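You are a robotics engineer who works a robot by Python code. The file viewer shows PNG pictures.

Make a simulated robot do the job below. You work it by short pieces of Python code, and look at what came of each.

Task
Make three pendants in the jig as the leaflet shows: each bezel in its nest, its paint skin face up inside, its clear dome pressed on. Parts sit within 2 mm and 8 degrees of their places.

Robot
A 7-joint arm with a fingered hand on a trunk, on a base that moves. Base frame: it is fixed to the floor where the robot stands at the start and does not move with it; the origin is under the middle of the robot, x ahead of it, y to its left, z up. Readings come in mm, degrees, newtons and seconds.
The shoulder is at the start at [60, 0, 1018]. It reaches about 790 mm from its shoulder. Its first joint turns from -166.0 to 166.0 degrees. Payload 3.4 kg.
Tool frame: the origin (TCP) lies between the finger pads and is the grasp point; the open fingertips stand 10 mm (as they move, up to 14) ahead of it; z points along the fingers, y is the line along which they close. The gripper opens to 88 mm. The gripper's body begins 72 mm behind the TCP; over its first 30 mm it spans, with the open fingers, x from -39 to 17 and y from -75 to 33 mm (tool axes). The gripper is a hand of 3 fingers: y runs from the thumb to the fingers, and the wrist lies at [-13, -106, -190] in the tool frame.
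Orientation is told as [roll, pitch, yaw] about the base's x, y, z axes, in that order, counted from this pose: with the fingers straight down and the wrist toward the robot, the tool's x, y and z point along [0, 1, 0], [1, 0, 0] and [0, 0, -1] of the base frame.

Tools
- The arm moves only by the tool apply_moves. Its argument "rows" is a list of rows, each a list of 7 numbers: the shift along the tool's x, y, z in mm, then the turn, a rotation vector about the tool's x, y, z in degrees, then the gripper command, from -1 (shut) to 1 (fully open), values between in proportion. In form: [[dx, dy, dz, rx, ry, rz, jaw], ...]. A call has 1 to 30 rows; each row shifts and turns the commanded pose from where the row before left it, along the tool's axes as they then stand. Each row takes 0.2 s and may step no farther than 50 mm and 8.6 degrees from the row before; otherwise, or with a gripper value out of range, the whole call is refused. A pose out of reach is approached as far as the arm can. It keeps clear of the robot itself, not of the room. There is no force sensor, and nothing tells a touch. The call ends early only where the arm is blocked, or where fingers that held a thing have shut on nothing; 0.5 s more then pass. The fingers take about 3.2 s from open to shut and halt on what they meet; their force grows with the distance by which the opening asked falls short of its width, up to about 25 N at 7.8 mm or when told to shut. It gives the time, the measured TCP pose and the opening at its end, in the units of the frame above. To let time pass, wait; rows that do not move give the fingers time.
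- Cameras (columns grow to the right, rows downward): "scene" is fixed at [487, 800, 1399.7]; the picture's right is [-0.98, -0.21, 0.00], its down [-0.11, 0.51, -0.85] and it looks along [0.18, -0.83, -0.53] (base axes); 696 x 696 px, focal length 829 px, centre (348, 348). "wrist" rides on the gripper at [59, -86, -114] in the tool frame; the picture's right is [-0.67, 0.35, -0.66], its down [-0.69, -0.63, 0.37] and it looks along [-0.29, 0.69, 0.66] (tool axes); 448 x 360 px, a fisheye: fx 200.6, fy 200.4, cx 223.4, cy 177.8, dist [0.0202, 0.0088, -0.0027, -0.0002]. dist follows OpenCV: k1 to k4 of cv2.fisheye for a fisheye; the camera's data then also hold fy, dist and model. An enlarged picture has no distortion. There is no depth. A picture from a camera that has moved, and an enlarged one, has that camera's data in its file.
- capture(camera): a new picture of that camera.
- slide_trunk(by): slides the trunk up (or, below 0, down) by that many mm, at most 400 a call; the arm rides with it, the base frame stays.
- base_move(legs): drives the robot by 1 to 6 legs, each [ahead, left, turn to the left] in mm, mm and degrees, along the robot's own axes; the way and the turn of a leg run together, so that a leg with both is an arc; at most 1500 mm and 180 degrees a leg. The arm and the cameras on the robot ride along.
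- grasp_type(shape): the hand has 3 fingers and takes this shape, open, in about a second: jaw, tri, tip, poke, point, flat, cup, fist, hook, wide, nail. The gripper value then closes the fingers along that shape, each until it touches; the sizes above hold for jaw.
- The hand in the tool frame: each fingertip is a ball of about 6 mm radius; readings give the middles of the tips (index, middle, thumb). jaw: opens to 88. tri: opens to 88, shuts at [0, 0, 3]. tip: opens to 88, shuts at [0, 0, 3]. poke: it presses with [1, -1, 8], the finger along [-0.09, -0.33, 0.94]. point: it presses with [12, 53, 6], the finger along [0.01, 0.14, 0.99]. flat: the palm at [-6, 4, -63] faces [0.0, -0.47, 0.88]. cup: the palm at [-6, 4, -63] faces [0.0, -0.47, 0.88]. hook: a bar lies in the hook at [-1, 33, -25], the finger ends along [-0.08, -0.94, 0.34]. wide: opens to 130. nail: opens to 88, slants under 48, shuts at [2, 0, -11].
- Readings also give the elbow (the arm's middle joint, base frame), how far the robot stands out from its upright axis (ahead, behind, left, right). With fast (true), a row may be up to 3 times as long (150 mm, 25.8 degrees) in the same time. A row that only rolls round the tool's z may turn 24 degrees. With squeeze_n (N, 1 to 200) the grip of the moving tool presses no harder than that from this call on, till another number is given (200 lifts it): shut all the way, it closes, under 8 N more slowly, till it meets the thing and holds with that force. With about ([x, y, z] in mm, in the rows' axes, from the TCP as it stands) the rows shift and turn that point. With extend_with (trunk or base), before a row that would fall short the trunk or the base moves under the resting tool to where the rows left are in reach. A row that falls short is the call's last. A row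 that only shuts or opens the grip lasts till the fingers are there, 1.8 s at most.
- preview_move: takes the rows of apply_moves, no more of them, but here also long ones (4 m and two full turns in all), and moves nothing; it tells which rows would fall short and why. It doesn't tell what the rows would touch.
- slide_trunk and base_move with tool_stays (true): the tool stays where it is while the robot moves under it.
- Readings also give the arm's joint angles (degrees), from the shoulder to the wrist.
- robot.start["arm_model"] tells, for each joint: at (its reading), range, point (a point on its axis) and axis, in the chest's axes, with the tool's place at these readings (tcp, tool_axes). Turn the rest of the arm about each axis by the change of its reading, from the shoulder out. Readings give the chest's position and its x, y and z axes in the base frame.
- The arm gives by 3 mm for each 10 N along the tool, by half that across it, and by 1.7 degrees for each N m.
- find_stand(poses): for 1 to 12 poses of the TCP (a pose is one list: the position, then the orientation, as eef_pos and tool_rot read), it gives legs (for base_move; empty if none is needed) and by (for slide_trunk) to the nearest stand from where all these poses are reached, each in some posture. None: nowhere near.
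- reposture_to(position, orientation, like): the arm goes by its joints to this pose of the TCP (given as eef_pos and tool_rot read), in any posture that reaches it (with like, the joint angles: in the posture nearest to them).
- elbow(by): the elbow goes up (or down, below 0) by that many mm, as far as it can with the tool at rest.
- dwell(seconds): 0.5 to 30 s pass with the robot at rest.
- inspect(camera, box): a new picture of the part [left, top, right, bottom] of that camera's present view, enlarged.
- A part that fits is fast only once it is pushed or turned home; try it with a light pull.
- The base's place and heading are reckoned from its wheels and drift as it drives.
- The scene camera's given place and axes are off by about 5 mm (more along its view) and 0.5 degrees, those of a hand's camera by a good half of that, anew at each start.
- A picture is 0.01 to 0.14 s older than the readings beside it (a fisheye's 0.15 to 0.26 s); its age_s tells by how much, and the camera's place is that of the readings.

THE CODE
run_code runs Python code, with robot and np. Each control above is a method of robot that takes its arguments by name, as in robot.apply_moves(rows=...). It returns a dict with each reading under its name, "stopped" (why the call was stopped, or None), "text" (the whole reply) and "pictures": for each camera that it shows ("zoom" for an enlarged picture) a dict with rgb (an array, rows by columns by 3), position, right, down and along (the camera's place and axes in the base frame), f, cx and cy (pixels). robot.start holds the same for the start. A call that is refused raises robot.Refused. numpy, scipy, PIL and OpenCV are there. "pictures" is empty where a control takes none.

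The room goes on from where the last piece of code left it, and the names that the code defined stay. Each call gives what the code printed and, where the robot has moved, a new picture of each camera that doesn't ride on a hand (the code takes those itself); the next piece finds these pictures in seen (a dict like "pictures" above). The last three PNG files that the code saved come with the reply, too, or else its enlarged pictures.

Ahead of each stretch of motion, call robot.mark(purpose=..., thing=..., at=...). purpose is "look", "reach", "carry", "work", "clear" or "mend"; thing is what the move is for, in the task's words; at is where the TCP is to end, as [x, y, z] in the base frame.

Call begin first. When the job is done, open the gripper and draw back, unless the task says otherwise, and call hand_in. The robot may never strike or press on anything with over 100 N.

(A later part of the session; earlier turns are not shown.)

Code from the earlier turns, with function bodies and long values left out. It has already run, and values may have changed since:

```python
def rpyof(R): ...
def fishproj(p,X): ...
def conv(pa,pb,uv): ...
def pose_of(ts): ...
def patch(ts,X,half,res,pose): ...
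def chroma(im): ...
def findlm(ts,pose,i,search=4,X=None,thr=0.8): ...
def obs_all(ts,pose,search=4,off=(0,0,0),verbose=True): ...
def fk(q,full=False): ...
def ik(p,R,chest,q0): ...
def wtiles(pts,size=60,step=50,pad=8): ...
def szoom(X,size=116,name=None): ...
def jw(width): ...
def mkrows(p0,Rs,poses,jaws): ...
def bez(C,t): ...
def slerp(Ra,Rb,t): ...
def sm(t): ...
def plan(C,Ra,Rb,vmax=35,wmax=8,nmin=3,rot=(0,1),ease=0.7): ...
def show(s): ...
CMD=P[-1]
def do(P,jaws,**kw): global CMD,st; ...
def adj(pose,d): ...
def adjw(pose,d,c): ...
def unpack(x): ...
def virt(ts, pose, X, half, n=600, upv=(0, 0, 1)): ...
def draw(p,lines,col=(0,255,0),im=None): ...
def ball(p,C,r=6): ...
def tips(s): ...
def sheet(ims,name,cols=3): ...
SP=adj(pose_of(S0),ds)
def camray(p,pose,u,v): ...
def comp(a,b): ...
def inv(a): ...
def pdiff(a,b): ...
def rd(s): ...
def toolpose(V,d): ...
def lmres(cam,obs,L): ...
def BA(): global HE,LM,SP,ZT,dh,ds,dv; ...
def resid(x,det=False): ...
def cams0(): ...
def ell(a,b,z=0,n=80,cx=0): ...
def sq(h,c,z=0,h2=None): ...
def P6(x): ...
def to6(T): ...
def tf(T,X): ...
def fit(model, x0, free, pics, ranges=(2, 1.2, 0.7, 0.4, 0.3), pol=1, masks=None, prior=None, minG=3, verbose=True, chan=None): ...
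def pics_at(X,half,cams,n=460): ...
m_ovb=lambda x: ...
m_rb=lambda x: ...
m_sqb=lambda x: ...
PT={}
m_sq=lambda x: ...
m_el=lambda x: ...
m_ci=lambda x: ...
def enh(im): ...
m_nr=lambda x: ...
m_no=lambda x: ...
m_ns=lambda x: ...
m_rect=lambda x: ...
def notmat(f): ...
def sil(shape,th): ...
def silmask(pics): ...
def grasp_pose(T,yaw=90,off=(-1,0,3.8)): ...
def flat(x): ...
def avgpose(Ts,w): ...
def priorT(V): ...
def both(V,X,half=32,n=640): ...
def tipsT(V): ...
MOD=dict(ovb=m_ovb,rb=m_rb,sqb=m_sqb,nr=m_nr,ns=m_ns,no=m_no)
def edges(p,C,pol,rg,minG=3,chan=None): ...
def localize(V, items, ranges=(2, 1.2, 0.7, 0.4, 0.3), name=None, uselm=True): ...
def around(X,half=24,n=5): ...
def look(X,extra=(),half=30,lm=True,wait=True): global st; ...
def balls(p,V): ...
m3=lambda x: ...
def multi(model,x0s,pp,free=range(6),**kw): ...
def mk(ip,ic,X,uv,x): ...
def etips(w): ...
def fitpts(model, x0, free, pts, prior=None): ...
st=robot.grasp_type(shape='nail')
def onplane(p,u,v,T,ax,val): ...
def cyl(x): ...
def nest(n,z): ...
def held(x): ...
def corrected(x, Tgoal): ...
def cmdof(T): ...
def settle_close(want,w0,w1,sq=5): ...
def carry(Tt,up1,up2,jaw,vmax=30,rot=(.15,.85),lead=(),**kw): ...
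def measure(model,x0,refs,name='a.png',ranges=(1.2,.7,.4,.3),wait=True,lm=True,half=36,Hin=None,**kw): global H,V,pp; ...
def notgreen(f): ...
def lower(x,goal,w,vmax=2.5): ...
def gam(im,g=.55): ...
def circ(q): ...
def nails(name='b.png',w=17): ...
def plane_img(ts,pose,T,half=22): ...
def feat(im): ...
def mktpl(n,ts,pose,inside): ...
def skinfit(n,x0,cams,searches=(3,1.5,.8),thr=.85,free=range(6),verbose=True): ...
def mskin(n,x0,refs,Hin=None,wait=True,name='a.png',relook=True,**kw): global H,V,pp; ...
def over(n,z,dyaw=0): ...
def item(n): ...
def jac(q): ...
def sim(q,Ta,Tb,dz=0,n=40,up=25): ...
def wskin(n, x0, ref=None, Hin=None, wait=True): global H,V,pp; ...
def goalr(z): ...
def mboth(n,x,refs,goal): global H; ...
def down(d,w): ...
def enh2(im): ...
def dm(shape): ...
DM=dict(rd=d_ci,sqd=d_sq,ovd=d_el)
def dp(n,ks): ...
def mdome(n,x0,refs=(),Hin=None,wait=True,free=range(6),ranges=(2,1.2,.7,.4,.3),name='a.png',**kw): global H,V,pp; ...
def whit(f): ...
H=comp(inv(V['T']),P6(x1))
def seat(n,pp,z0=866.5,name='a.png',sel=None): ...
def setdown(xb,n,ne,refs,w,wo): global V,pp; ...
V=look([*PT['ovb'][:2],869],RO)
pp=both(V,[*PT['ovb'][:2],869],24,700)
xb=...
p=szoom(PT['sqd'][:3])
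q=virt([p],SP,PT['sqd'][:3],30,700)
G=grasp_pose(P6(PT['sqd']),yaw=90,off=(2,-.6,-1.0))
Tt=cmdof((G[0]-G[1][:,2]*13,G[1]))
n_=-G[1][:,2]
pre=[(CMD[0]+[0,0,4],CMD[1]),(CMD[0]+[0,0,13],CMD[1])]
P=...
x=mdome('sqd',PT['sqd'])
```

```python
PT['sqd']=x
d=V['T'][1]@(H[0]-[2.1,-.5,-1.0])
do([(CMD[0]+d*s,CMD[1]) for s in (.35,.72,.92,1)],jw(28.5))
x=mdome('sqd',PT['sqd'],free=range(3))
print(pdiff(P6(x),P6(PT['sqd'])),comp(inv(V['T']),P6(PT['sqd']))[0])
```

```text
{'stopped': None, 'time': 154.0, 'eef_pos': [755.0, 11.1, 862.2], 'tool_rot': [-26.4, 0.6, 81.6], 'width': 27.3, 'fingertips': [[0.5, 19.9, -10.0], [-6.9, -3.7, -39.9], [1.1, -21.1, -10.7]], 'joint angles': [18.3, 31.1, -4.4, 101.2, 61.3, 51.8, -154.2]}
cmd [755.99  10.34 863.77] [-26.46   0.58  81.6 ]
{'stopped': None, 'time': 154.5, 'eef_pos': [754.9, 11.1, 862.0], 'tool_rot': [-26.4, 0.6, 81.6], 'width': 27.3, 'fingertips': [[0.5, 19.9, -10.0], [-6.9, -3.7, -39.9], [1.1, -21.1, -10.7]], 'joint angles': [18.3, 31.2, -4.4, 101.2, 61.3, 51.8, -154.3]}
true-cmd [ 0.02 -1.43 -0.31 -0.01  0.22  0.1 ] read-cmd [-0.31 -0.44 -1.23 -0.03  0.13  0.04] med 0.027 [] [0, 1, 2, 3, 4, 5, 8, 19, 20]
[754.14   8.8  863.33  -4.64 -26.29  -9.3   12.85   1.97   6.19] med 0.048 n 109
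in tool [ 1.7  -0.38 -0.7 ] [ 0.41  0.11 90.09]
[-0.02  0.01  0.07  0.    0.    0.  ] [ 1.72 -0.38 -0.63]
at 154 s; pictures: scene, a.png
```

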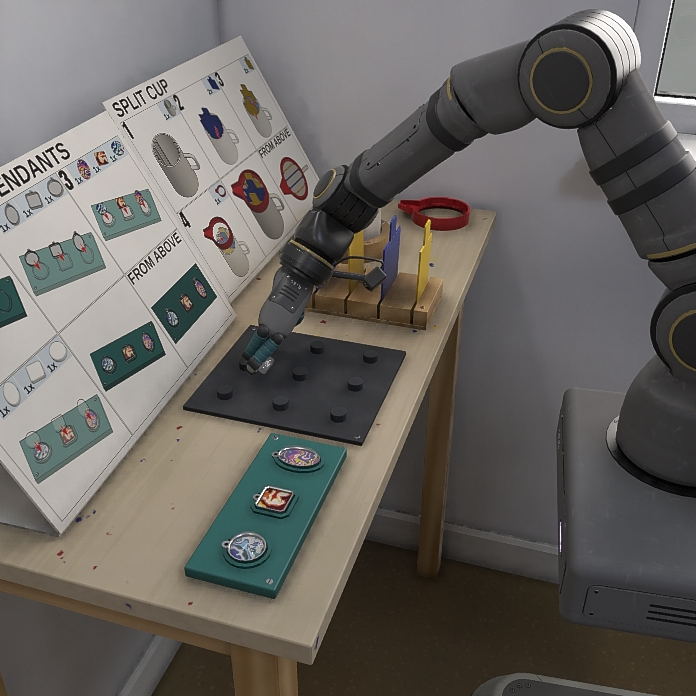

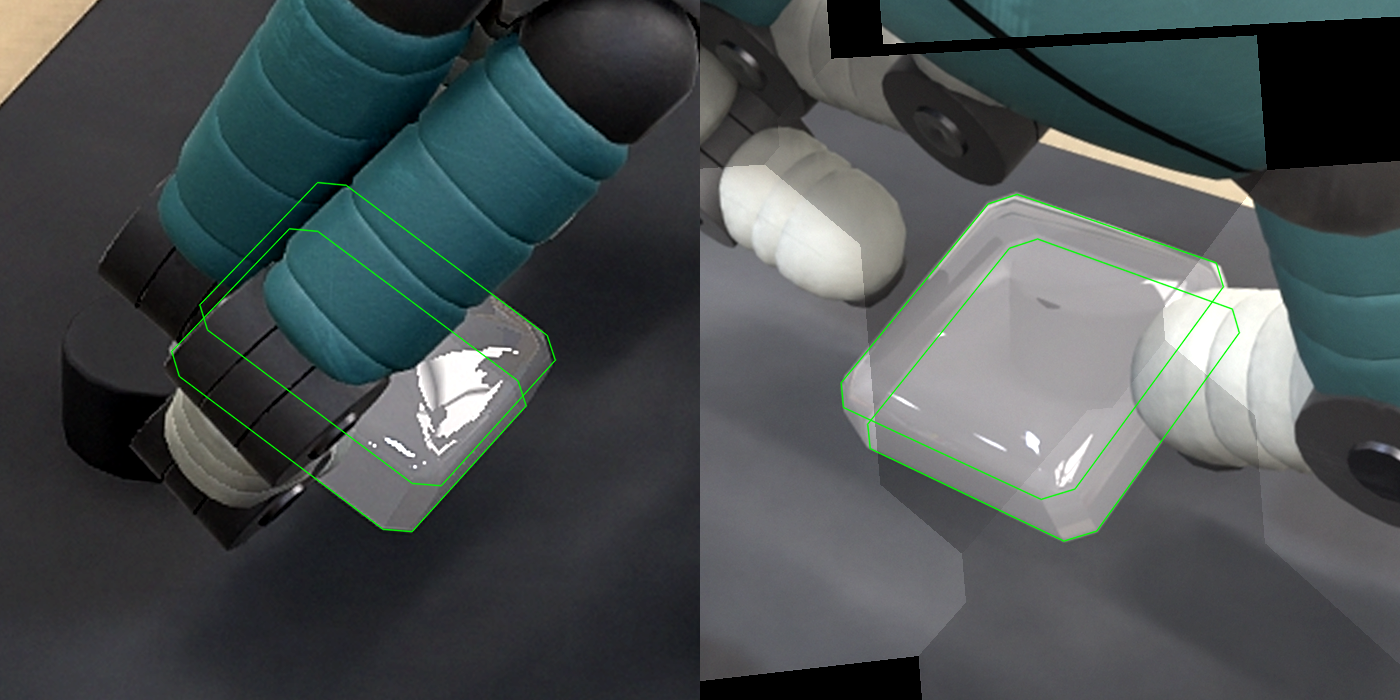

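```python
c1=(CMD[0]+V['T'][1]@np.array([-.3,0,.35]),CMD[1])
do([c1,c1],[jw(24),jw(13.5)],squeeze_n=3.5)
x=mdome('sqd',PT['sqd'])
print(pdiff(P6(x),P6(PT['sqd'])));H0=H
```

```text
{'stopped': None, 'time': 155.9, 'eef_pos': [754.8, 11.0, 862.1], 'tool_rot': [-26.4, 0.6, 81.6], 'width': 20.3, 'fingertips': [[2.3, 16.7, -10.0], [-6.8, -2.3, -45.8], [2.7, -17.9, -11.5]], 'joint angles': [18.3, 31.1, -4.4, 101.2, 61.3, 51.8, -154.3]}
cmd [756.41  10.28 863.59] [-26.46   0.58  81.6 ]
{'stopped': None, 'time': 156.4, 'eef_pos': [754.8, 11.0, 862.1], 'tool_rot': [-26.4, 0.6, 81.6], 'width': 20.4, 'fingertips': [[2.3, 16.7, -10.0], [-6.8, -2.3, -45.8], [2.7, -17.9, -11.5]], 'joint angles': [18.3, 31.1, -4.4, 101.2, 61.3, 51.8, -154.3]}
true-cmd [-0.51 -1.42  0.04 -0.02  0.2   0.09] read-cmd [-0.82 -0.43 -0.95 -0.03  0.13  0.04] med 0.029 [] [0, 1, 2, 3, 4, 5, 8, 15, 19, 20]
[753.82   8.45 863.31  -3.53 -25.69  -9.37  12.85   1.97   6.19] med 0.04 n 111
in tool [ 1.93 -0.71 -0.59] [-0.36  1.   90.64]
[-0.34 -0.35  0.05  1.14  0.59 -0.1 ]
at 156 s; pictures: scene, a.png
```

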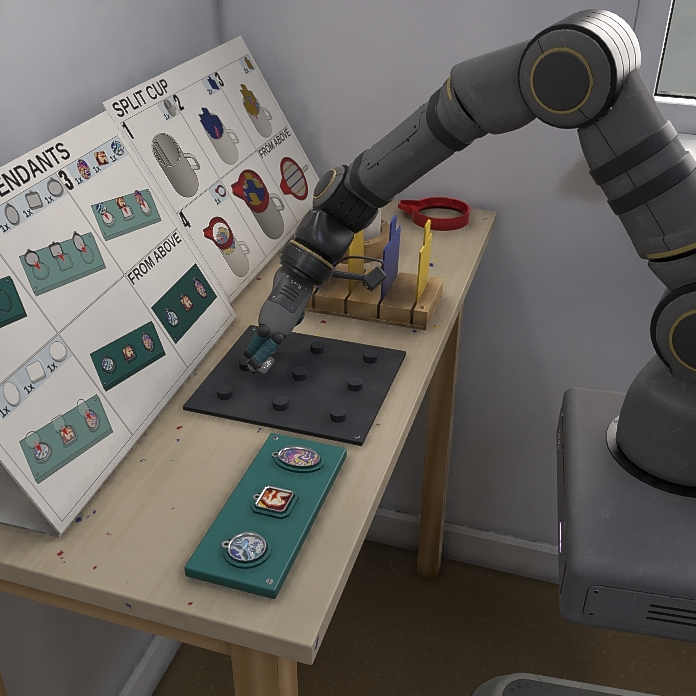

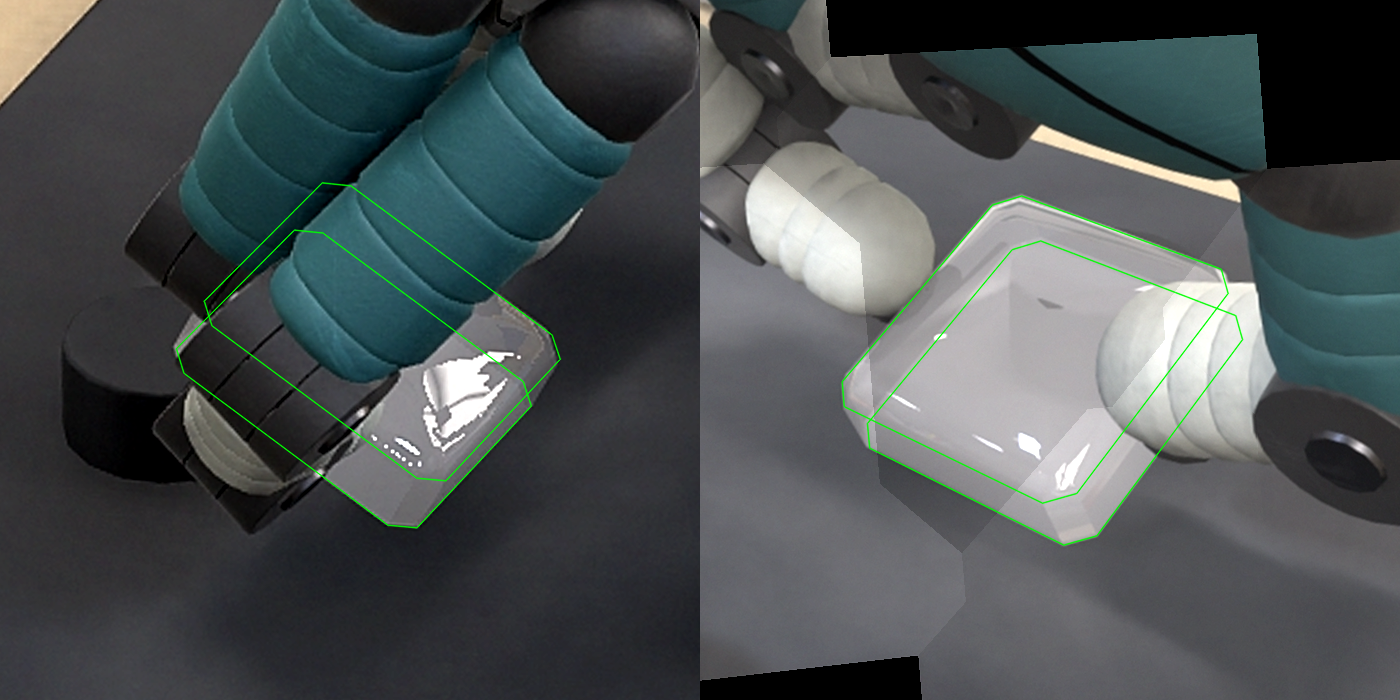

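```python
nails(w=13)
OFF=np.array([-0.7,-1.5,1.0])
Tt=cmdof(comp(over('sqb',872),inv(H)));print(Tt[0],rpyof(Tt[1]))
n_=-CMD[1][:,2]
lead=[n_*1.5+[0,0,.5],n_*4+[0,0,2],n_*7+[0,0,6]]
pre=[(CMD[0]+l,CMD[1]) for l in lead]
P=pre+plan([pre[-1][0],CMD[0]+[-8,0,42],CMD[0]+[-15,15,52],Tt[0]+[0,0,45],Tt[0]+[0,0,36],Tt[0]],CMD[1],Tt[1],vmax=30,rot=(.1,.8),ease=.25)
for a in P: print(np.round(a[0],1),rpyof(a[1]))
```

```text
[672.29 240.77 870.41] [-0.36  1.   84.47]
[755.8  10.4 865.4] [-26.46   0.58  81.6 ]
[754.7  10.6 869.2] [-26.46   0.58  81.6 ]
[753.3  10.8 875.9] [-26.46   0.58  81.6 ]
[752.1  11.2 882.4] [-26.46   0.58  81.6 ]
[750.3  13.5 888.6] [-26.46   0.58  81.6 ]
[747.4  19.1 894.3] [-24.49   0.66  81.81]
[743.3  29.2 899.3] [-22.31   0.74  82.04]
[737.6  44.4 903.4] [-20.02   0.81  82.29]
[730.4  64.6 906.6] [-17.66   0.87  82.55]
[722.1  89.1 908.7] [-15.24   0.92  82.81]
[713.  116.2 909.8] [-12.78   0.97  83.08]
[703.7 144.1 909.7] [-10.31   1.    83.36]
[695.  170.7 908.5] [-7.86  1.02 83.63]
[687.4 193.9 906.1] [-5.43  1.03 83.9 ]
[681.4 212.7 902.6] [-3.07  1.02 84.17]
[677.  226.2 897.9] [-0.78  1.01 84.42]
[674.3 234.7 892.2] [-0.36  1.   84.47]
[672.9 239.  885.6] [-0.36  1.   84.47]
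[672.4 240.6 878.2] [-0.36  1.   84.47]
[672.3 240.8 870.4] [-0.36  1.   84.47]
at 156 s; pictures: b.png
```

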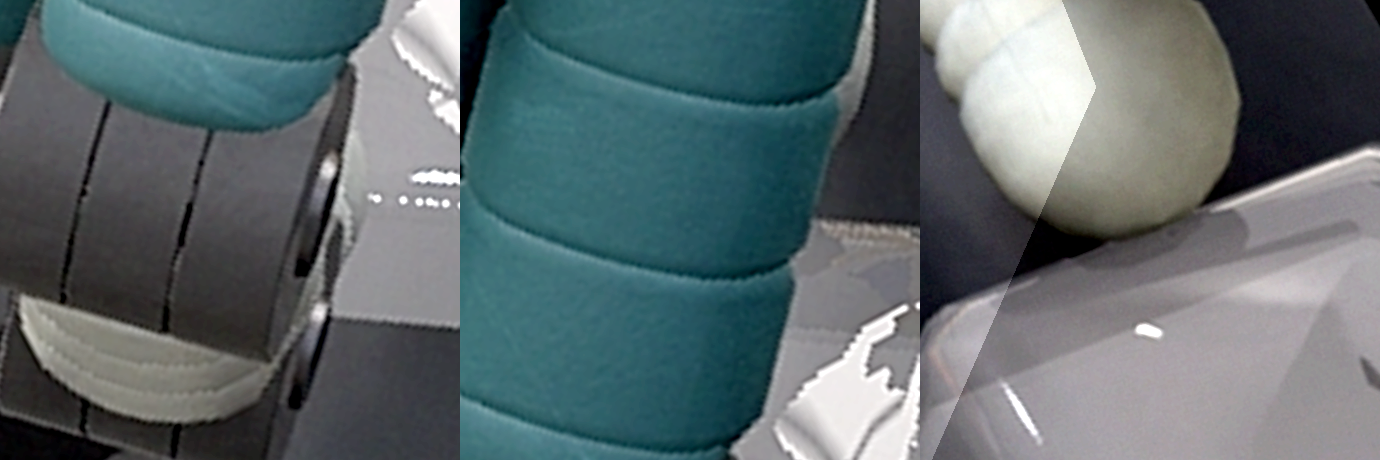

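```python
robot.mark(purpose='carry',thing='square clear dome',at=(Tt[0]+[0,0,-5]).tolist())
do(P[:2],jw(13.5))
x=mdome('sqd',np.r_[x[:3]+lead[1],x[3:]],Hin=H,name='b.png')
print('slip',H[0]-H0[0])
RS=['ns','nr','no']
if H[0][2]-H0[0][2]<.2 and st['width']>19.8:
    Tt=cmdof(comp(over('sqb',872),inv(H)))
    P=plan([CMD[0],CMD[0]+[-6,0,36],CMD[0]+[-13,15,47],Tt[0]+[0,0,45],Tt[0]+[0,0,36],Tt[0]],CMD[1],Tt[1],vmax=30,rot=(.12,.8),ease=.4)
    do(P,jw(13.5))
    x=mdome('sqd',held(x),RS,Hin=H,chan=whit);print(pdiff(P6(x),over('sqb',866.6)))
```

```text
{'stopped': None, 'time': 157.2, 'eef_pos': [753.9, 9.6, 869.7], 'tool_rot': [-26.4, 0.6, 81.6], 'width': 20.4, 'fingertips': [[2.3, 16.7, -10.0], [-6.8, -2.3, -45.8], [2.7, -17.9, -11.5]], 'joint angles': [18.2, 30.2, -4.6, 101.5, 60.8, 52.2, -153.6]}
cmd [754.65  10.58 869.17] [-26.46   0.58  81.6 ]
{'stopped': None, 'time': 157.7, 'eef_pos': [754.0, 9.6, 869.8], 'tool_rot': [-26.4, 0.6, 81.6], 'width': 20.4, 'fingertips': [[2.3, 16.7, -10.0], [-6.8, -2.3, -45.8], [2.7, -17.9, -11.5]], 'joint angles': [18.2, 30.2, -4.6, 101.4, 60.8, 52.2, -153.6]}
true-cmd [ 0.12 -1.55 -0.19 -0.01  0.22  0.09] read-cmd [-0.24 -1.21  0.12  0.02  0.14  0.09] med 0.022 [] [1, 2, 3, 4, 5, 6, 8, 15, 19, 20]
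[752.69   8.58 868.67  -3.69 -25.75  -9.49  12.85   1.97   6.19] med 0.021 n 109
in tool [ 1.93 -0.74 -0.6 ] [-0.25  0.87 90.69]
slip [-0.   -0.03 -0.01]
{'stopped': None, 'time': 162.3, 'eef_pos': [672.4, 240.5, 870.1], 'tool_rot': [-0.1, 0.6, 84.4], 'width': 20.4, 'fingertips': [[2.3, 16.7, -10.0], [-6.8, -2.3, -45.8], [2.7, -17.9, -11.5]], 'joint angles': [-5.8, 25.1, 3.8, 106.1, 46.9, 49.0, -107.3]}
cmd [672.29 240.81 870.4 ] [-0.25  0.87 84.52]
{'stopped': None, 'time': 162.8, 'eef_pos': [672.8, 240.6, 871.2], 'tool_rot': [-0.2, 0.6, 84.4], 'width': 20.4, 'fingertips': [[2.3, 16.7, -10.0], [-6.8, -2.3, -45.8], [2.7, -17.9, -11.5]], 'joint angles': [-5.8, 25.0, 3.7, 106.1, 46.8, 49.1, -107.1]}
true-cmd [-0.3  -1.13 -0.13  0.18 -0.05  0.13] read-cmd [ 1.18 -0.7  -0.26  0.27 -0.01 -0.07] med 0.037 [35, 36, 37, 48, 72, 57] [1, 2, 4, 5, 17]
[669.66 238.89 871.4    0.22   0.72  -6.14  12.85   1.97   6.19] med 0.046 n 100
in tool [ 2.24 -1.01 -1.13] [-1.01  0.84 90.77]
[0.06 0.13 4.8  0.22 0.72 0.03]
at 163 s; pictures: scene, b.png, a.png
```

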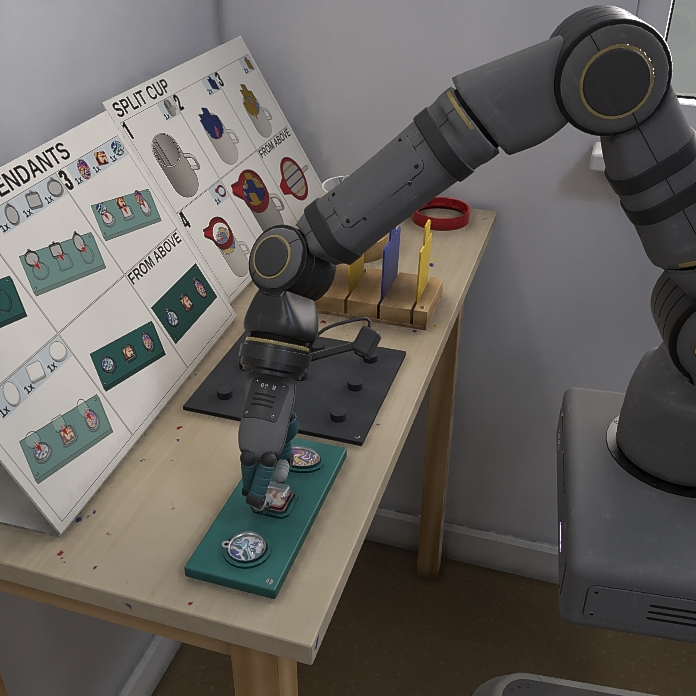

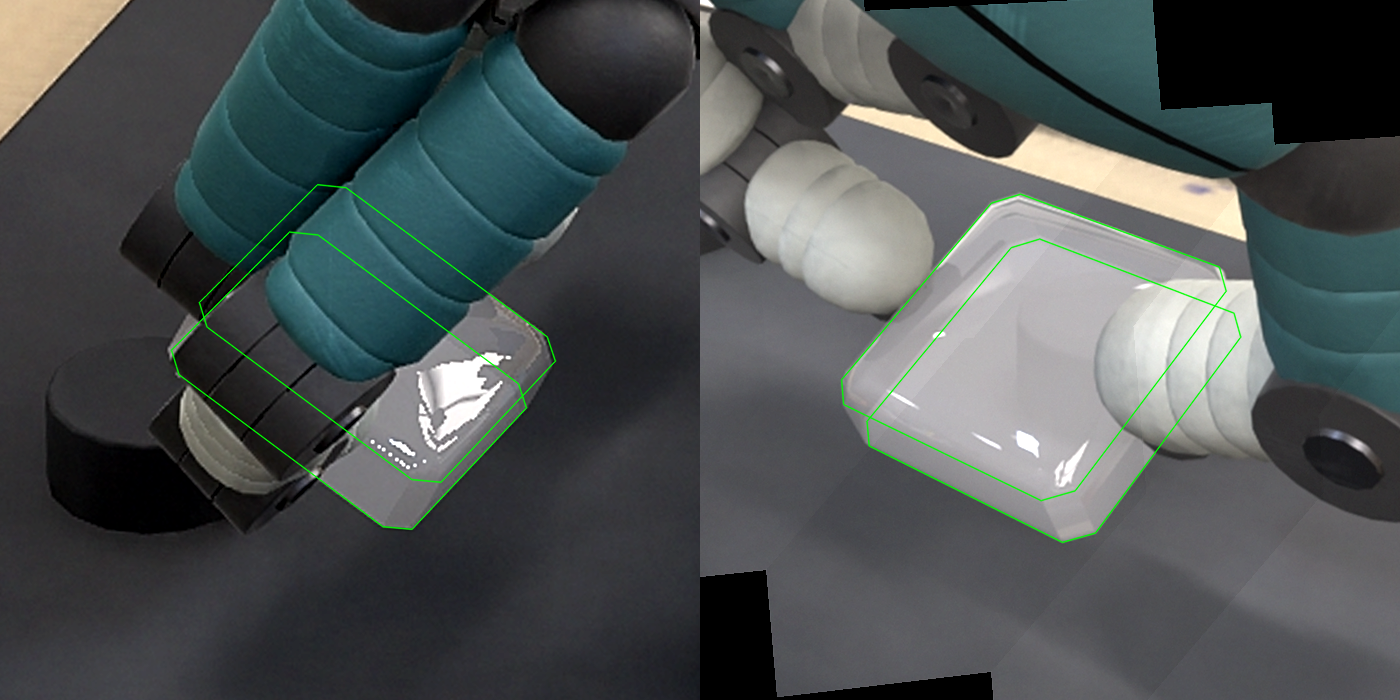

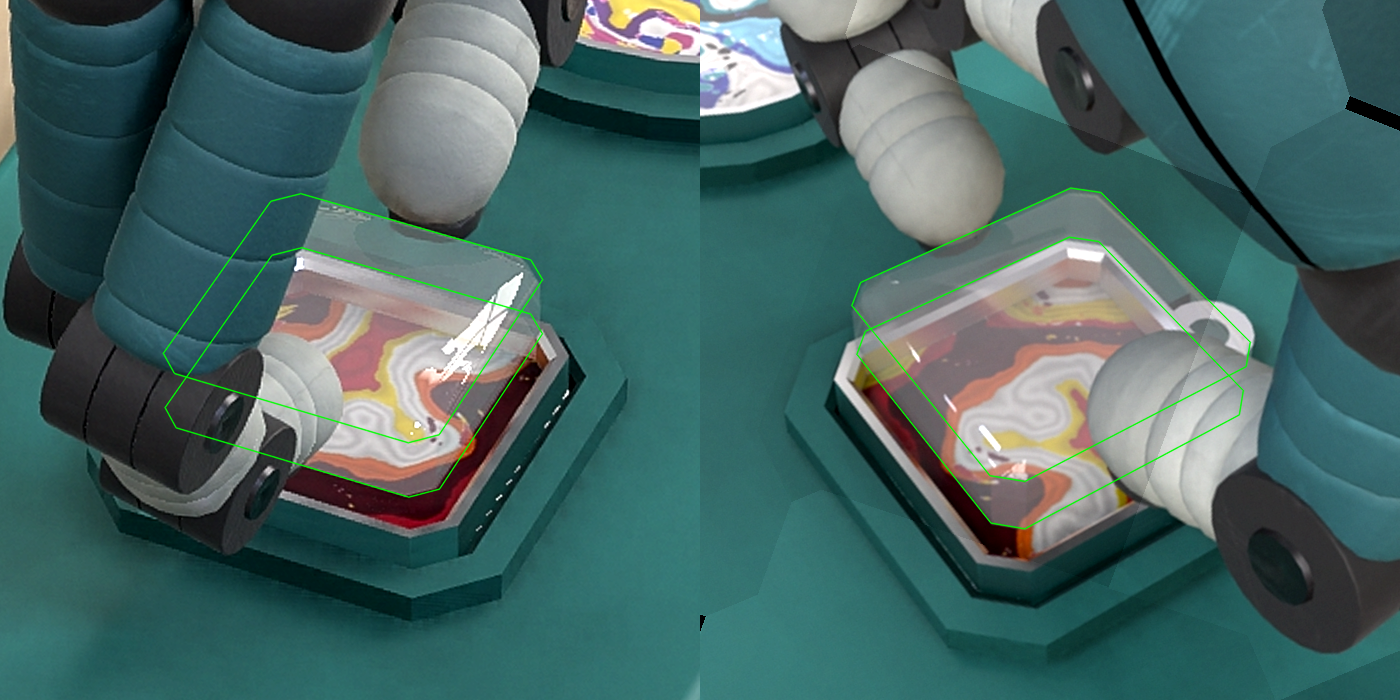

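```python
down([-.05,-.12,-5.0],13.5)
x=mdome('sqd',held(x),RS,Hin=H,chan=whit,name='b.png');print(x,pdiff(P6(x),over('sqb',866.6)))
pp=both(V,[*PT['sqb'][:2],869],24,700);xb,zs=seat('sqd',pp);print(pdiff(P6(xb),nest('ns',868.85)))
```

```text
{'stopped': None, 'time': 163.5, 'eef_pos': [672.4, 239.6, 866.0], 'tool_rot': [-0.2, 0.6, 84.4], 'width': 20.4, 'fingertips': [[2.3, 16.7, -10.0], [-6.8, -2.3, -45.8], [2.7, -17.9, -11.5]], 'joint angles': [-5.6, 25.5, 3.9, 106.2, 47.1, 48.5, -107.7]}
cmd [672.24 240.69 865.4 ] [-0.25  0.87 84.52]
{'stopped': None, 'time': 164.0, 'eef_pos': [672.2, 239.9, 865.8], 'tool_rot': [-0.2, 0.6, 84.4], 'width': 20.4, 'fingertips': [[2.3, 16.7, -10.0], [-6.8, -2.3, -45.8], [2.7, -17.9, -11.5]], 'joint angles': [-5.7, 25.5, 3.9, 106.2, 47.1, 48.5, -107.7]}
true-cmd [-0.18 -1.41  1.16  0.21 -0.04  0.11] read-cmd [ 0.42 -0.94  0.95  0.32 -0.   -0.03] med 0.039 [40, 45, 41, 43, 71, 58] [1, 2, 4, 5, 17]
[670.06 238.97 867.33  -0.53   0.58  -6.53  12.85   1.97   6.19] med 0.029 n 104
in tool [ 1.96 -0.5  -0.78] [-0.79  0.08 91.16]
[670.06 238.97 867.33  -0.53   0.58  -6.53  12.85   1.97   6.19] [ 0.46  0.21  0.73 -0.53  0.57 -0.37]
[669.9  238.56 868.82  -0.05   0.08  -5.96  14.99   3.16  17.87   4.26  -3.17] med 0.011 n 113
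dome bottom z by each camera [867.15 867.75] over seat [1.16 1.76]
[ 0.36  0.22 -0.03 -0.05  0.08 -0.04]
at 164 s; pictures: scene, b.png, a.png
```

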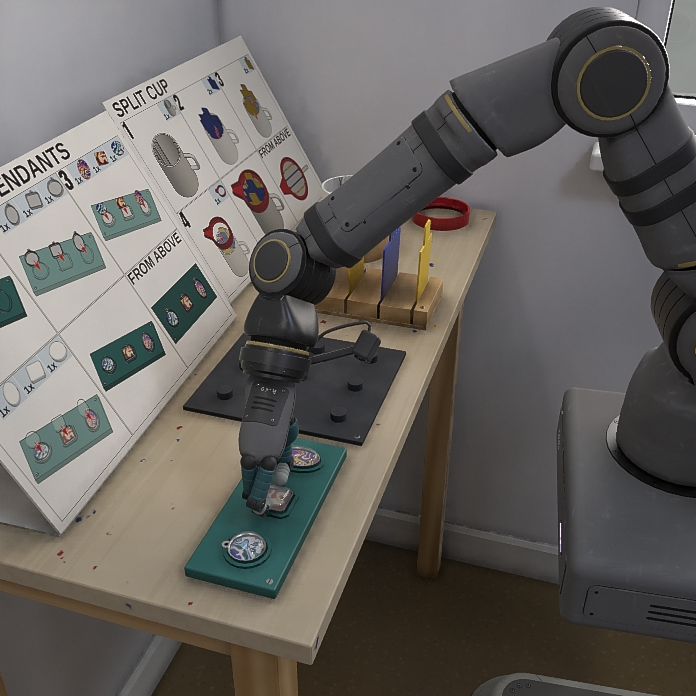

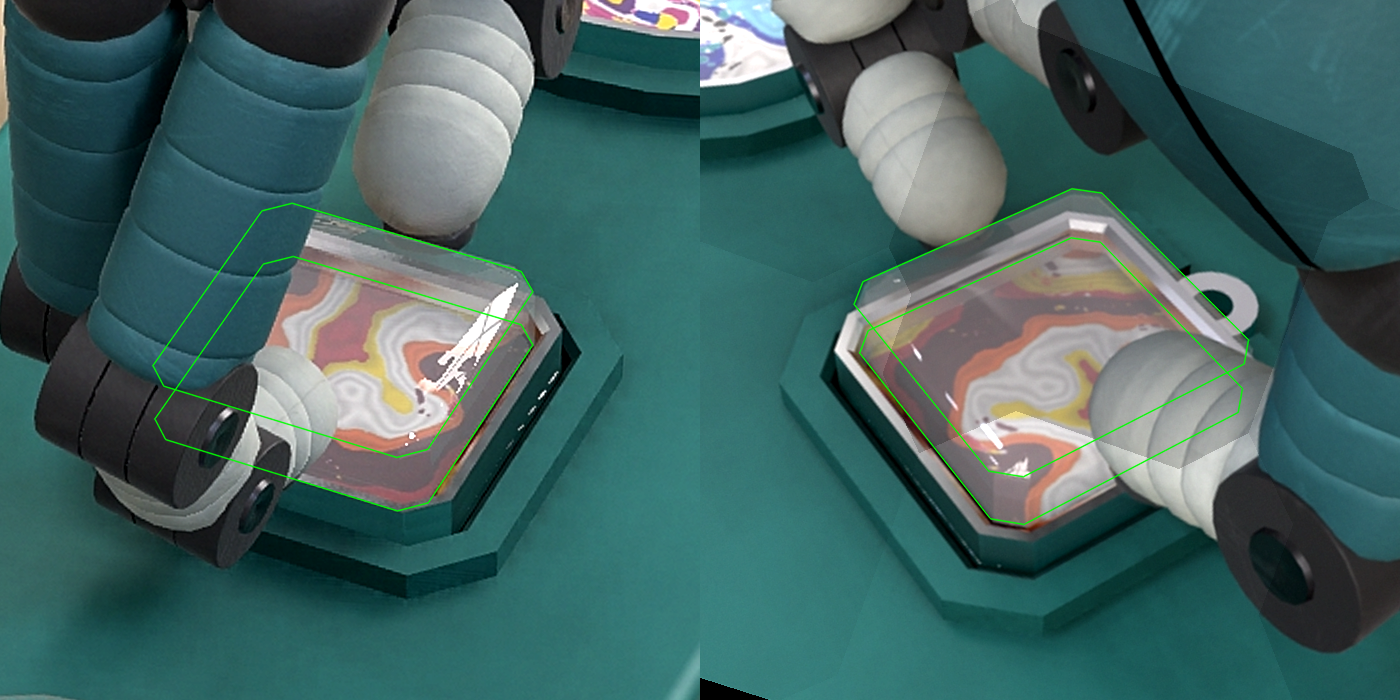

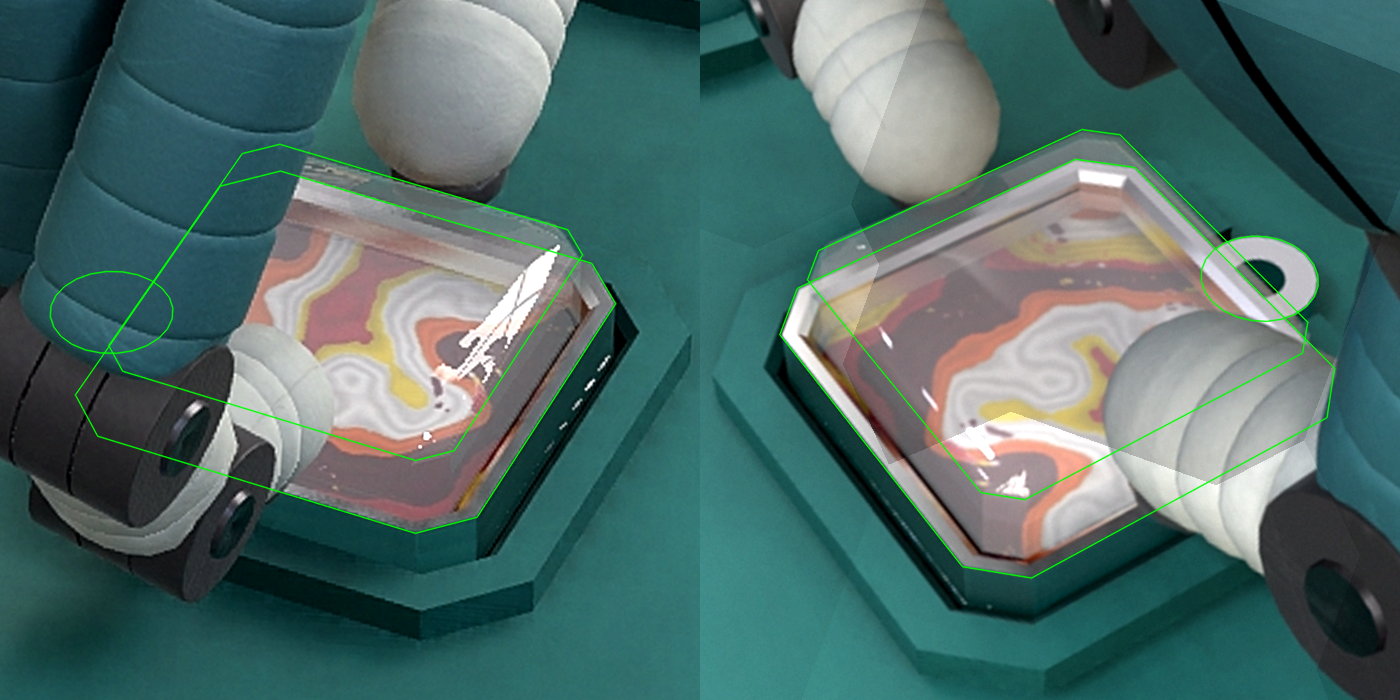

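```python
PT['sqb']=xb
robot.mark(purpose='work',thing='square clear dome',at=(CMD[0]+[0,0,-6.6]).tolist())
c0=(CMD[0]+[-.3,-.15,0],CMD[1])
do([(c0[0]+[0,0,-2.2],c0[1]),(c0[0]+[0,0,-4.5],c0[1]),(c0[0]+[0,0,-6.6],c0[1])],jw(13.5),squeeze_n=10)
V=look([*PT['sqb'][:2],869],RS);localize(V,[item(k) for k in RS])
pp=both(V,[*PT['sqb'][:2],869],24,700);xb,zs=seat('sqd',pp);print(pdiff(P6(xb),nest('ns',868.85)))
```

```text
{'stopped': None, 'time': 165.5, 'eef_pos': [672.0, 239.7, 865.2], 'tool_rot': [-0.4, 0.9, 84.4], 'width': 20.9, 'fingertips': [[2.4, 16.0, -10.2], [-7.0, -2.6, -47.6], [1.5, -18.0, -12.0]], 'joint angles': [-5.8, 25.8, 3.9, 106.1, 46.9, 48.1, -107.5]}
cmd [671.94 240.54 858.8 ] [-0.25  0.87 84.52]
true-cmd [-0.02 -1.73  6.32 -0.12 -0.08 -0.02] read-cmd [ 0.5  -0.93  6.25 -0.09 -0.1  -0.11] med 0.035 [39, 38, 40, 37, 71, 58] [17]
[669.66 238.4  868.84  -0.14  -0.19  -4.07  14.99   3.16  17.87   4.26  -3.17] med 0.021 n 109
dome bottom z by each camera [866.75 866.55] over seat [0.74 0.54]
[ 0.12  0.06 -0.01 -0.15 -0.19  1.85]
at 166 s; pictures: scene, a.png
```

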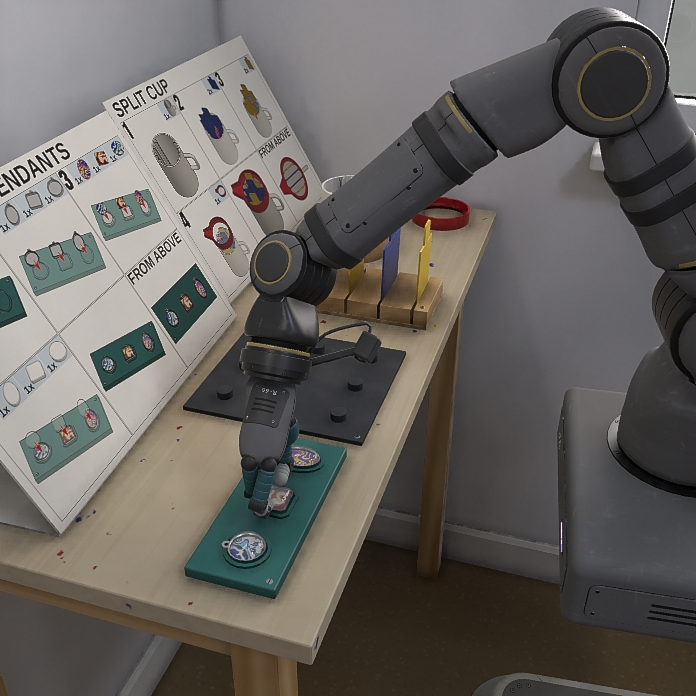

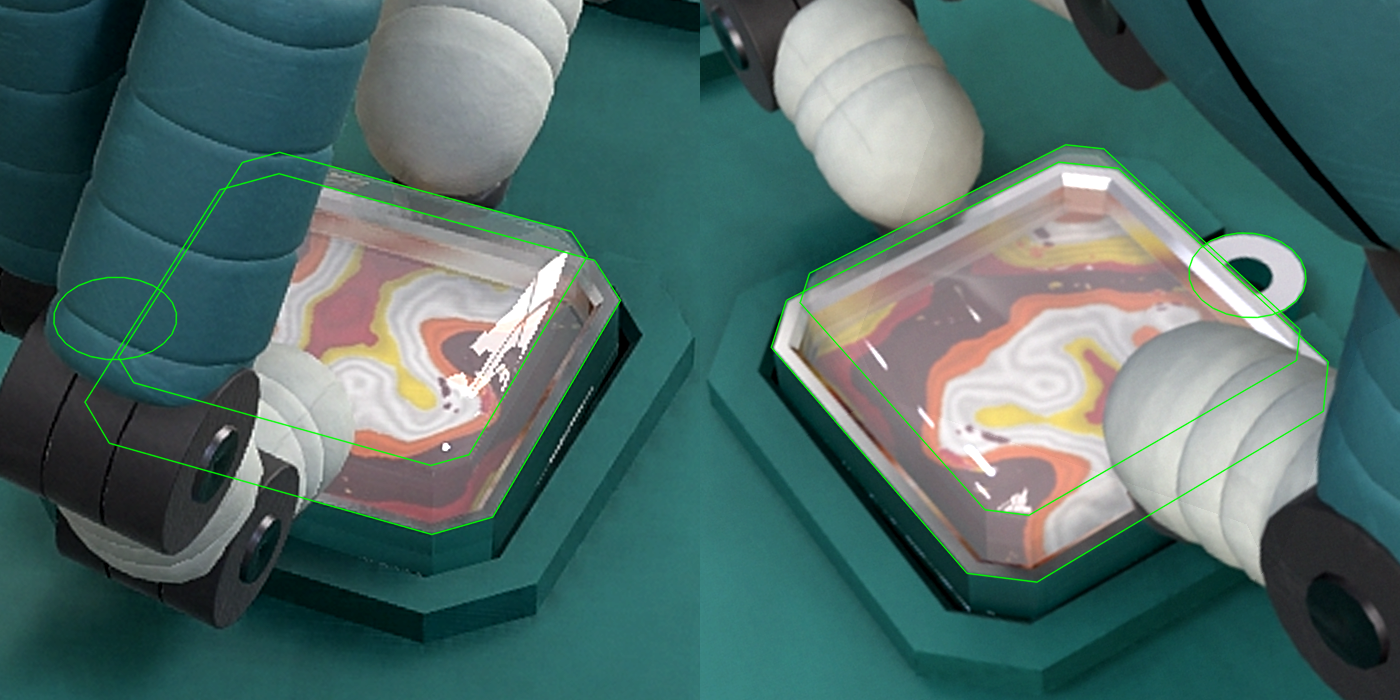

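```python
PT['sqb']=xb
robot.mark(purpose='work',thing='square clear dome',at=[*CMD[0][:2].tolist(),866.6])
do([(np.r_[c0[0][:2],862.7],c0[1]),(np.r_[c0[0][:2],865.3],c0[1]),(np.r_[c0[0][:2],866.6],c0[1])],jw(13.5),squeeze_n=6)
V=look([*PT['sqb'][:2],869],RS);localize(V,[item(k) for k in RS])
pp=both(V,[*PT['sqb'][:2],869],24,700)
xb=fit(MOD['sqb'],PT['sqb']+np.r_[0,0,1.2,[0]*8],range(6),pp,ranges=(1.5,1,.7,.4,.3),chan=notgreen);print(pdiff(P6(xb),nest('ns',868.85)))
sheet([draw(p,MOD['sqb'](xb),im=enh(p['rgb'])) for p in pp],'a.png',2)
```

```text
{'stopped': None, 'time': 166.9, 'eef_pos': [671.2, 240.0, 867.3], 'tool_rot': [-0.2, 1.1, 84.4], 'width': 19.6, 'fingertips': [[1.3, 15.7, -10.0], [-6.9, -1.7, -49.0], [0.4, -18.1, -11.4]], 'joint angles': [-6.0, 25.2, 3.8, 106.3, 46.4, 48.4, -106.8]}
cmd [671.94 240.54 866.6 ] [-0.25  0.87 84.52]
true-cmd [-0.72 -1.23  0.77 -0.29  0.08  0.02] read-cmd [-0.22 -0.39  0.53 -0.23  0.12 -0.08] med 0.036 [38, 43, 36, 43, 72, 59] [1, 2, 4, 5, 17]
[669.26 238.71 870.17  -0.57  -1.35  -5.95  14.99   3.16  17.87   4.26  -3.17] med 0.025 n 120
[-0.28  0.37  1.32 -0.57 -1.35 -0.03]
at 167 s; pictures: scene, a.png
```

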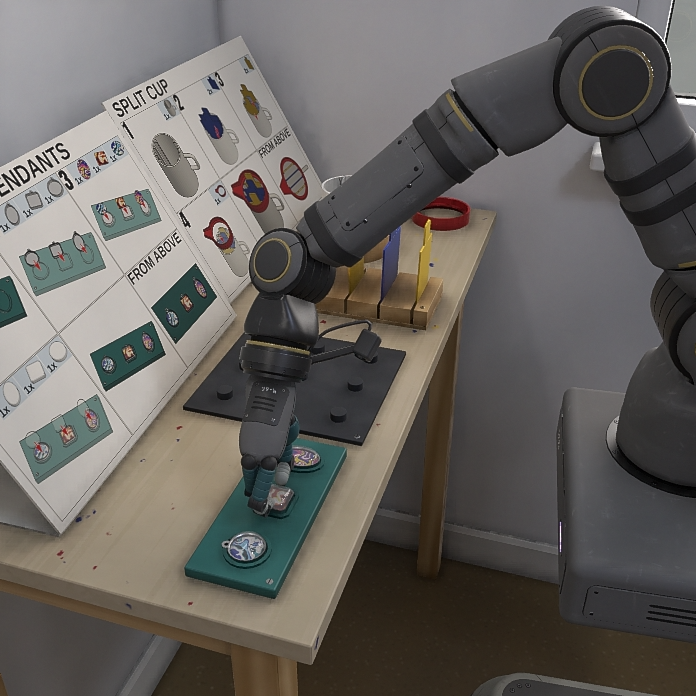

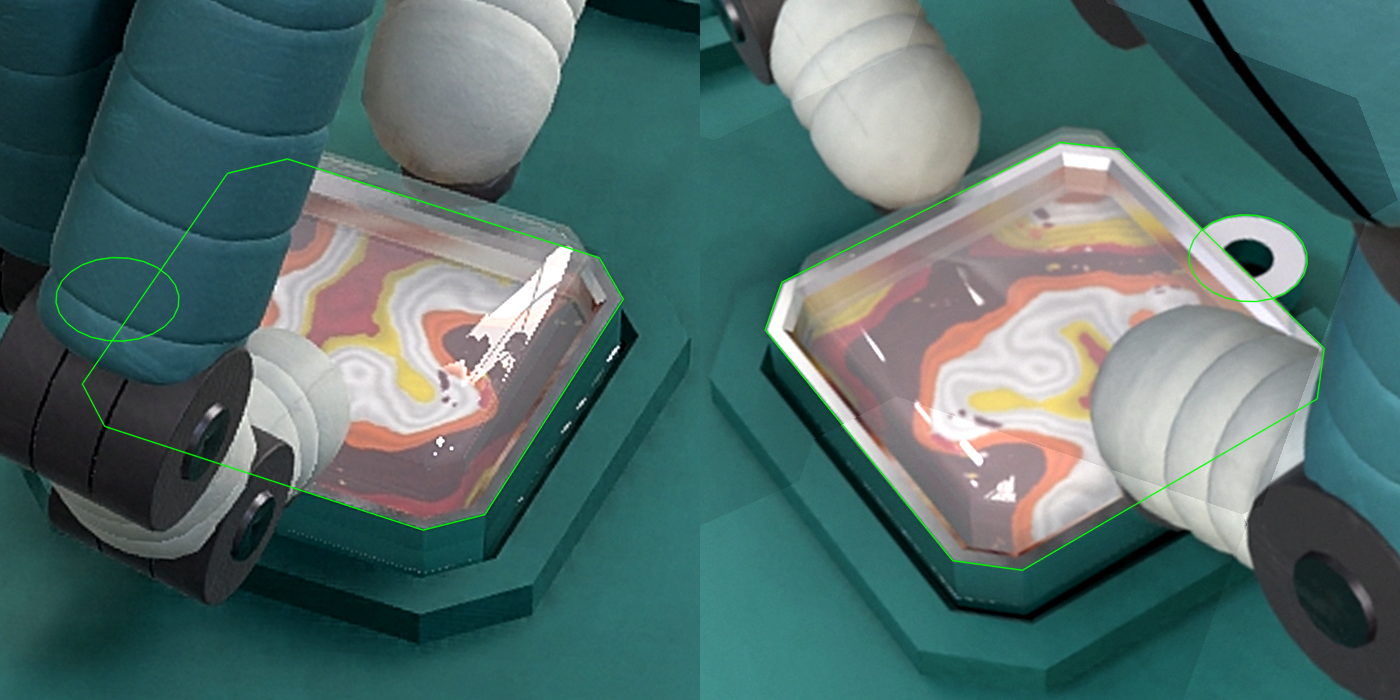

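```python
PT['sqb'][5]=-5.9
setdown(xb+np.r_[0,0,.2,[0]*8],'sqd','ns',RS,13.5,30)
```

```text
{'stopped': None, 'time': 168.1, 'eef_pos': [672.1, 239.0, 866.5], 'tool_rot': [-0.2, 1.1, 84.4], 'width': 19.2, 'fingertips': [[1.3, 15.7, -10.0], [-6.9, -1.7, -49.0], [1.9, -17.7, -11.6]], 'joint angles': [-5.8, 25.4, 3.8, 106.3, 46.5, 48.4, -107.0]}
cmd [672.19 240.2  864.58] [-0.25  0.87 84.52]
true-cmd [-0.71 -1.86  1.68 -0.29  0.11  0.02] read-cmd [ 0.22 -1.29  1.75 -0.18  0.1  -0.07] med 0.029 [38, 47, 43, 39, 69, 59] [1, 2, 4, 5, 17]
[669.46 237.88 869.06  -0.46  -0.39  -5.99  14.99   3.16  17.87   4.26  -3.17] med 0.025 n 118
dome bottom z by each camera [867.05 866.8 ] over seat [0.82 0.57]
err [-0.07 -0.45  0.21 -0.46 -0.39 -0.07]
{'stopped': None, 'time': 170.0, 'eef_pos': [671.7, 240.5, 865.0], 'tool_rot': [-0.2, 1.1, 84.4], 'width': 30.1, 'fingertips': [[1.2, 21.5, -11.1], [-6.0, -2.3, -40.2], [0.8, -21.8, -10.9]], 'joint angles': [-5.8, 25.4, 3.8, 106.4, 46.6, 48.3, -107.1]}
cmd [672.19 240.2  864.58] [-0.25  0.87 84.52]
true-cmd [-0.88 -1.89  1.07 -0.31  0.11  0.02] read-cmd [ 0.25 -1.01  0.63 -0.19  0.05 -0.1 ] med 0.03 [38, 36, 36, 41, 70, 59] [1, 2, 4, 5, 17]
[668.61 237.21 870.73   1.94   0.8   -5.01  14.99   3.16  17.87   4.26  -3.17] med 0.053 n 101
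dome bottom z by each camera [866.1  867.75] over seat [-1.8  -0.15]
err [-0.93 -1.12  1.88  1.95  0.79  0.92]
at 170 s; pictures: scene, a.png
```

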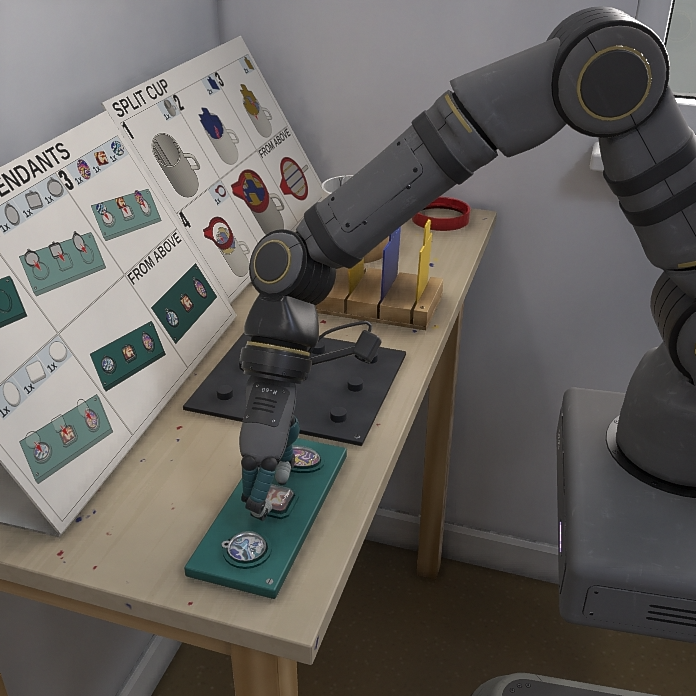

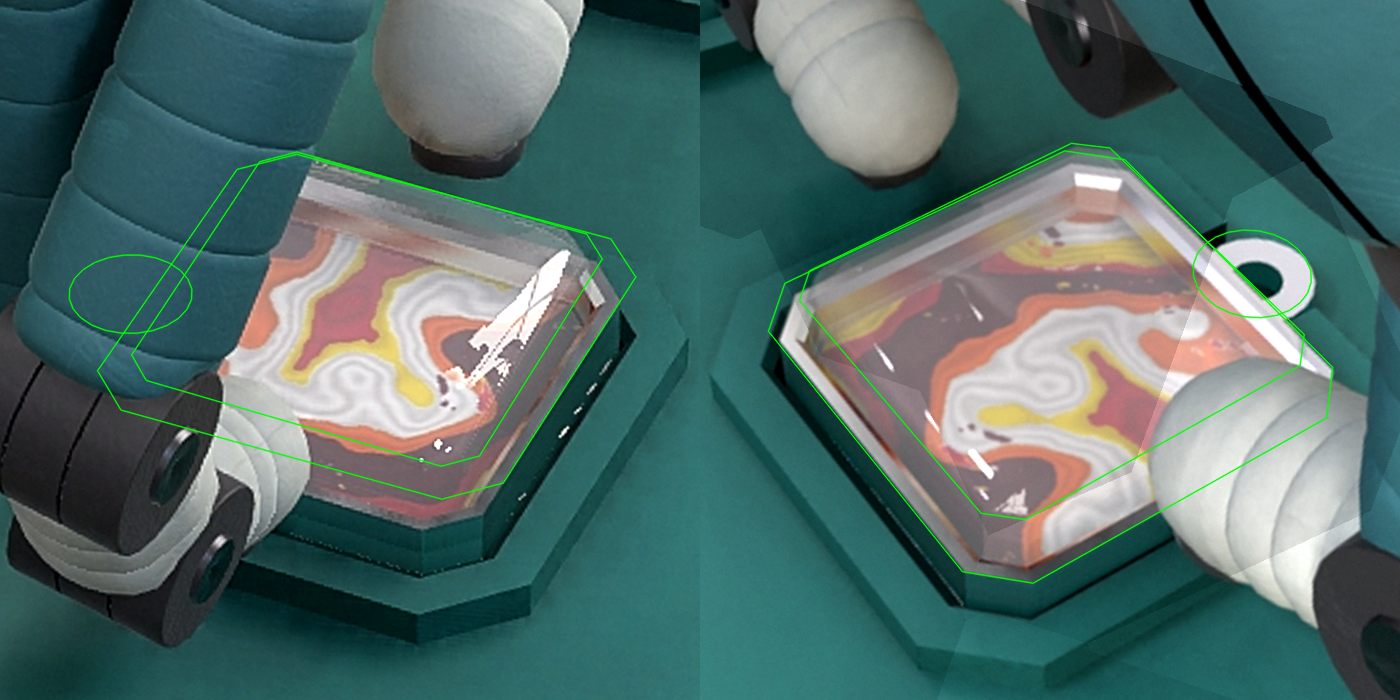

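```python
PT['sqb'][:6]=[669.5,238.0,868.85,0,0,-6]
xb=fit(MOD['sqb'],PT['sqb'],range(6),[dict((k,v) for k,v in p.items() if k!='g') for p in pp],ranges=(.7,.5,.4,.3),chan=notgreen);print(pdiff(P6(xb),nest('ns',868.85)));PT['sqb']=xb
xd=np.r_[xb[:2],866.65,0,0,xb[5],PT['sqd'][6:]]
sheet([draw(p,MOD['sqb'](xb)+DM['sqd'](xd)[:1],im=enh(p['rgb'])) for p in pp],'a.png',2)
pre=[(CMD[0]+[0,0,4],CMD[1]),(CMD[0]+[0,0,14],CMD[1])]
E=CMD[0]+[-110,-70,150]
P=pre+plan([pre[-1][0],CMD[0]+[0,0,90],E],CMD[1],CMD[1],vmax=35,ease=.4)
J=[jw(30)]*2+list(np.linspace(jw(34),1,len(P)-2))
for a,j in zip(P,J): print(np.round(a[0],1),round(j,2))
print(robot.preview_move(rows=mkrows(CMD[0],CMD[1],P,J))['text'])
```

```text
[669.53 237.86 868.89  -0.06  -0.05  -5.91  14.99   3.16  17.87   4.26  -3.17] med 0.017 n 120
[-0.01 -0.48  0.04 -0.06 -0.05  0.01]
[672.2 240.2 868.6] -0.32
[672.2 240.2 878.6] -0.32
[671.3 239.6 892.5] -0.23
[667.2 237.  910.2] -0.05
[658.6 231.5 930. ] 0.12
[644.7 222.7 950.6] 0.3
[625.9 210.8 970.4] 0.47
[604.  196.8 988.4] 0.65
[ 581.5  182.5 1003.4] 0.82
[ 562.2  170.2 1014.6] 1.0
every row is in reach
fingertips at the last pose, as now bent (base frame): [[563.0, 190.0, 1026.0], [569.0, 166.0, 1055.0], [559.0, 148.0, 1026.0]]
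at 170 s; pictures: scene, a.png
```

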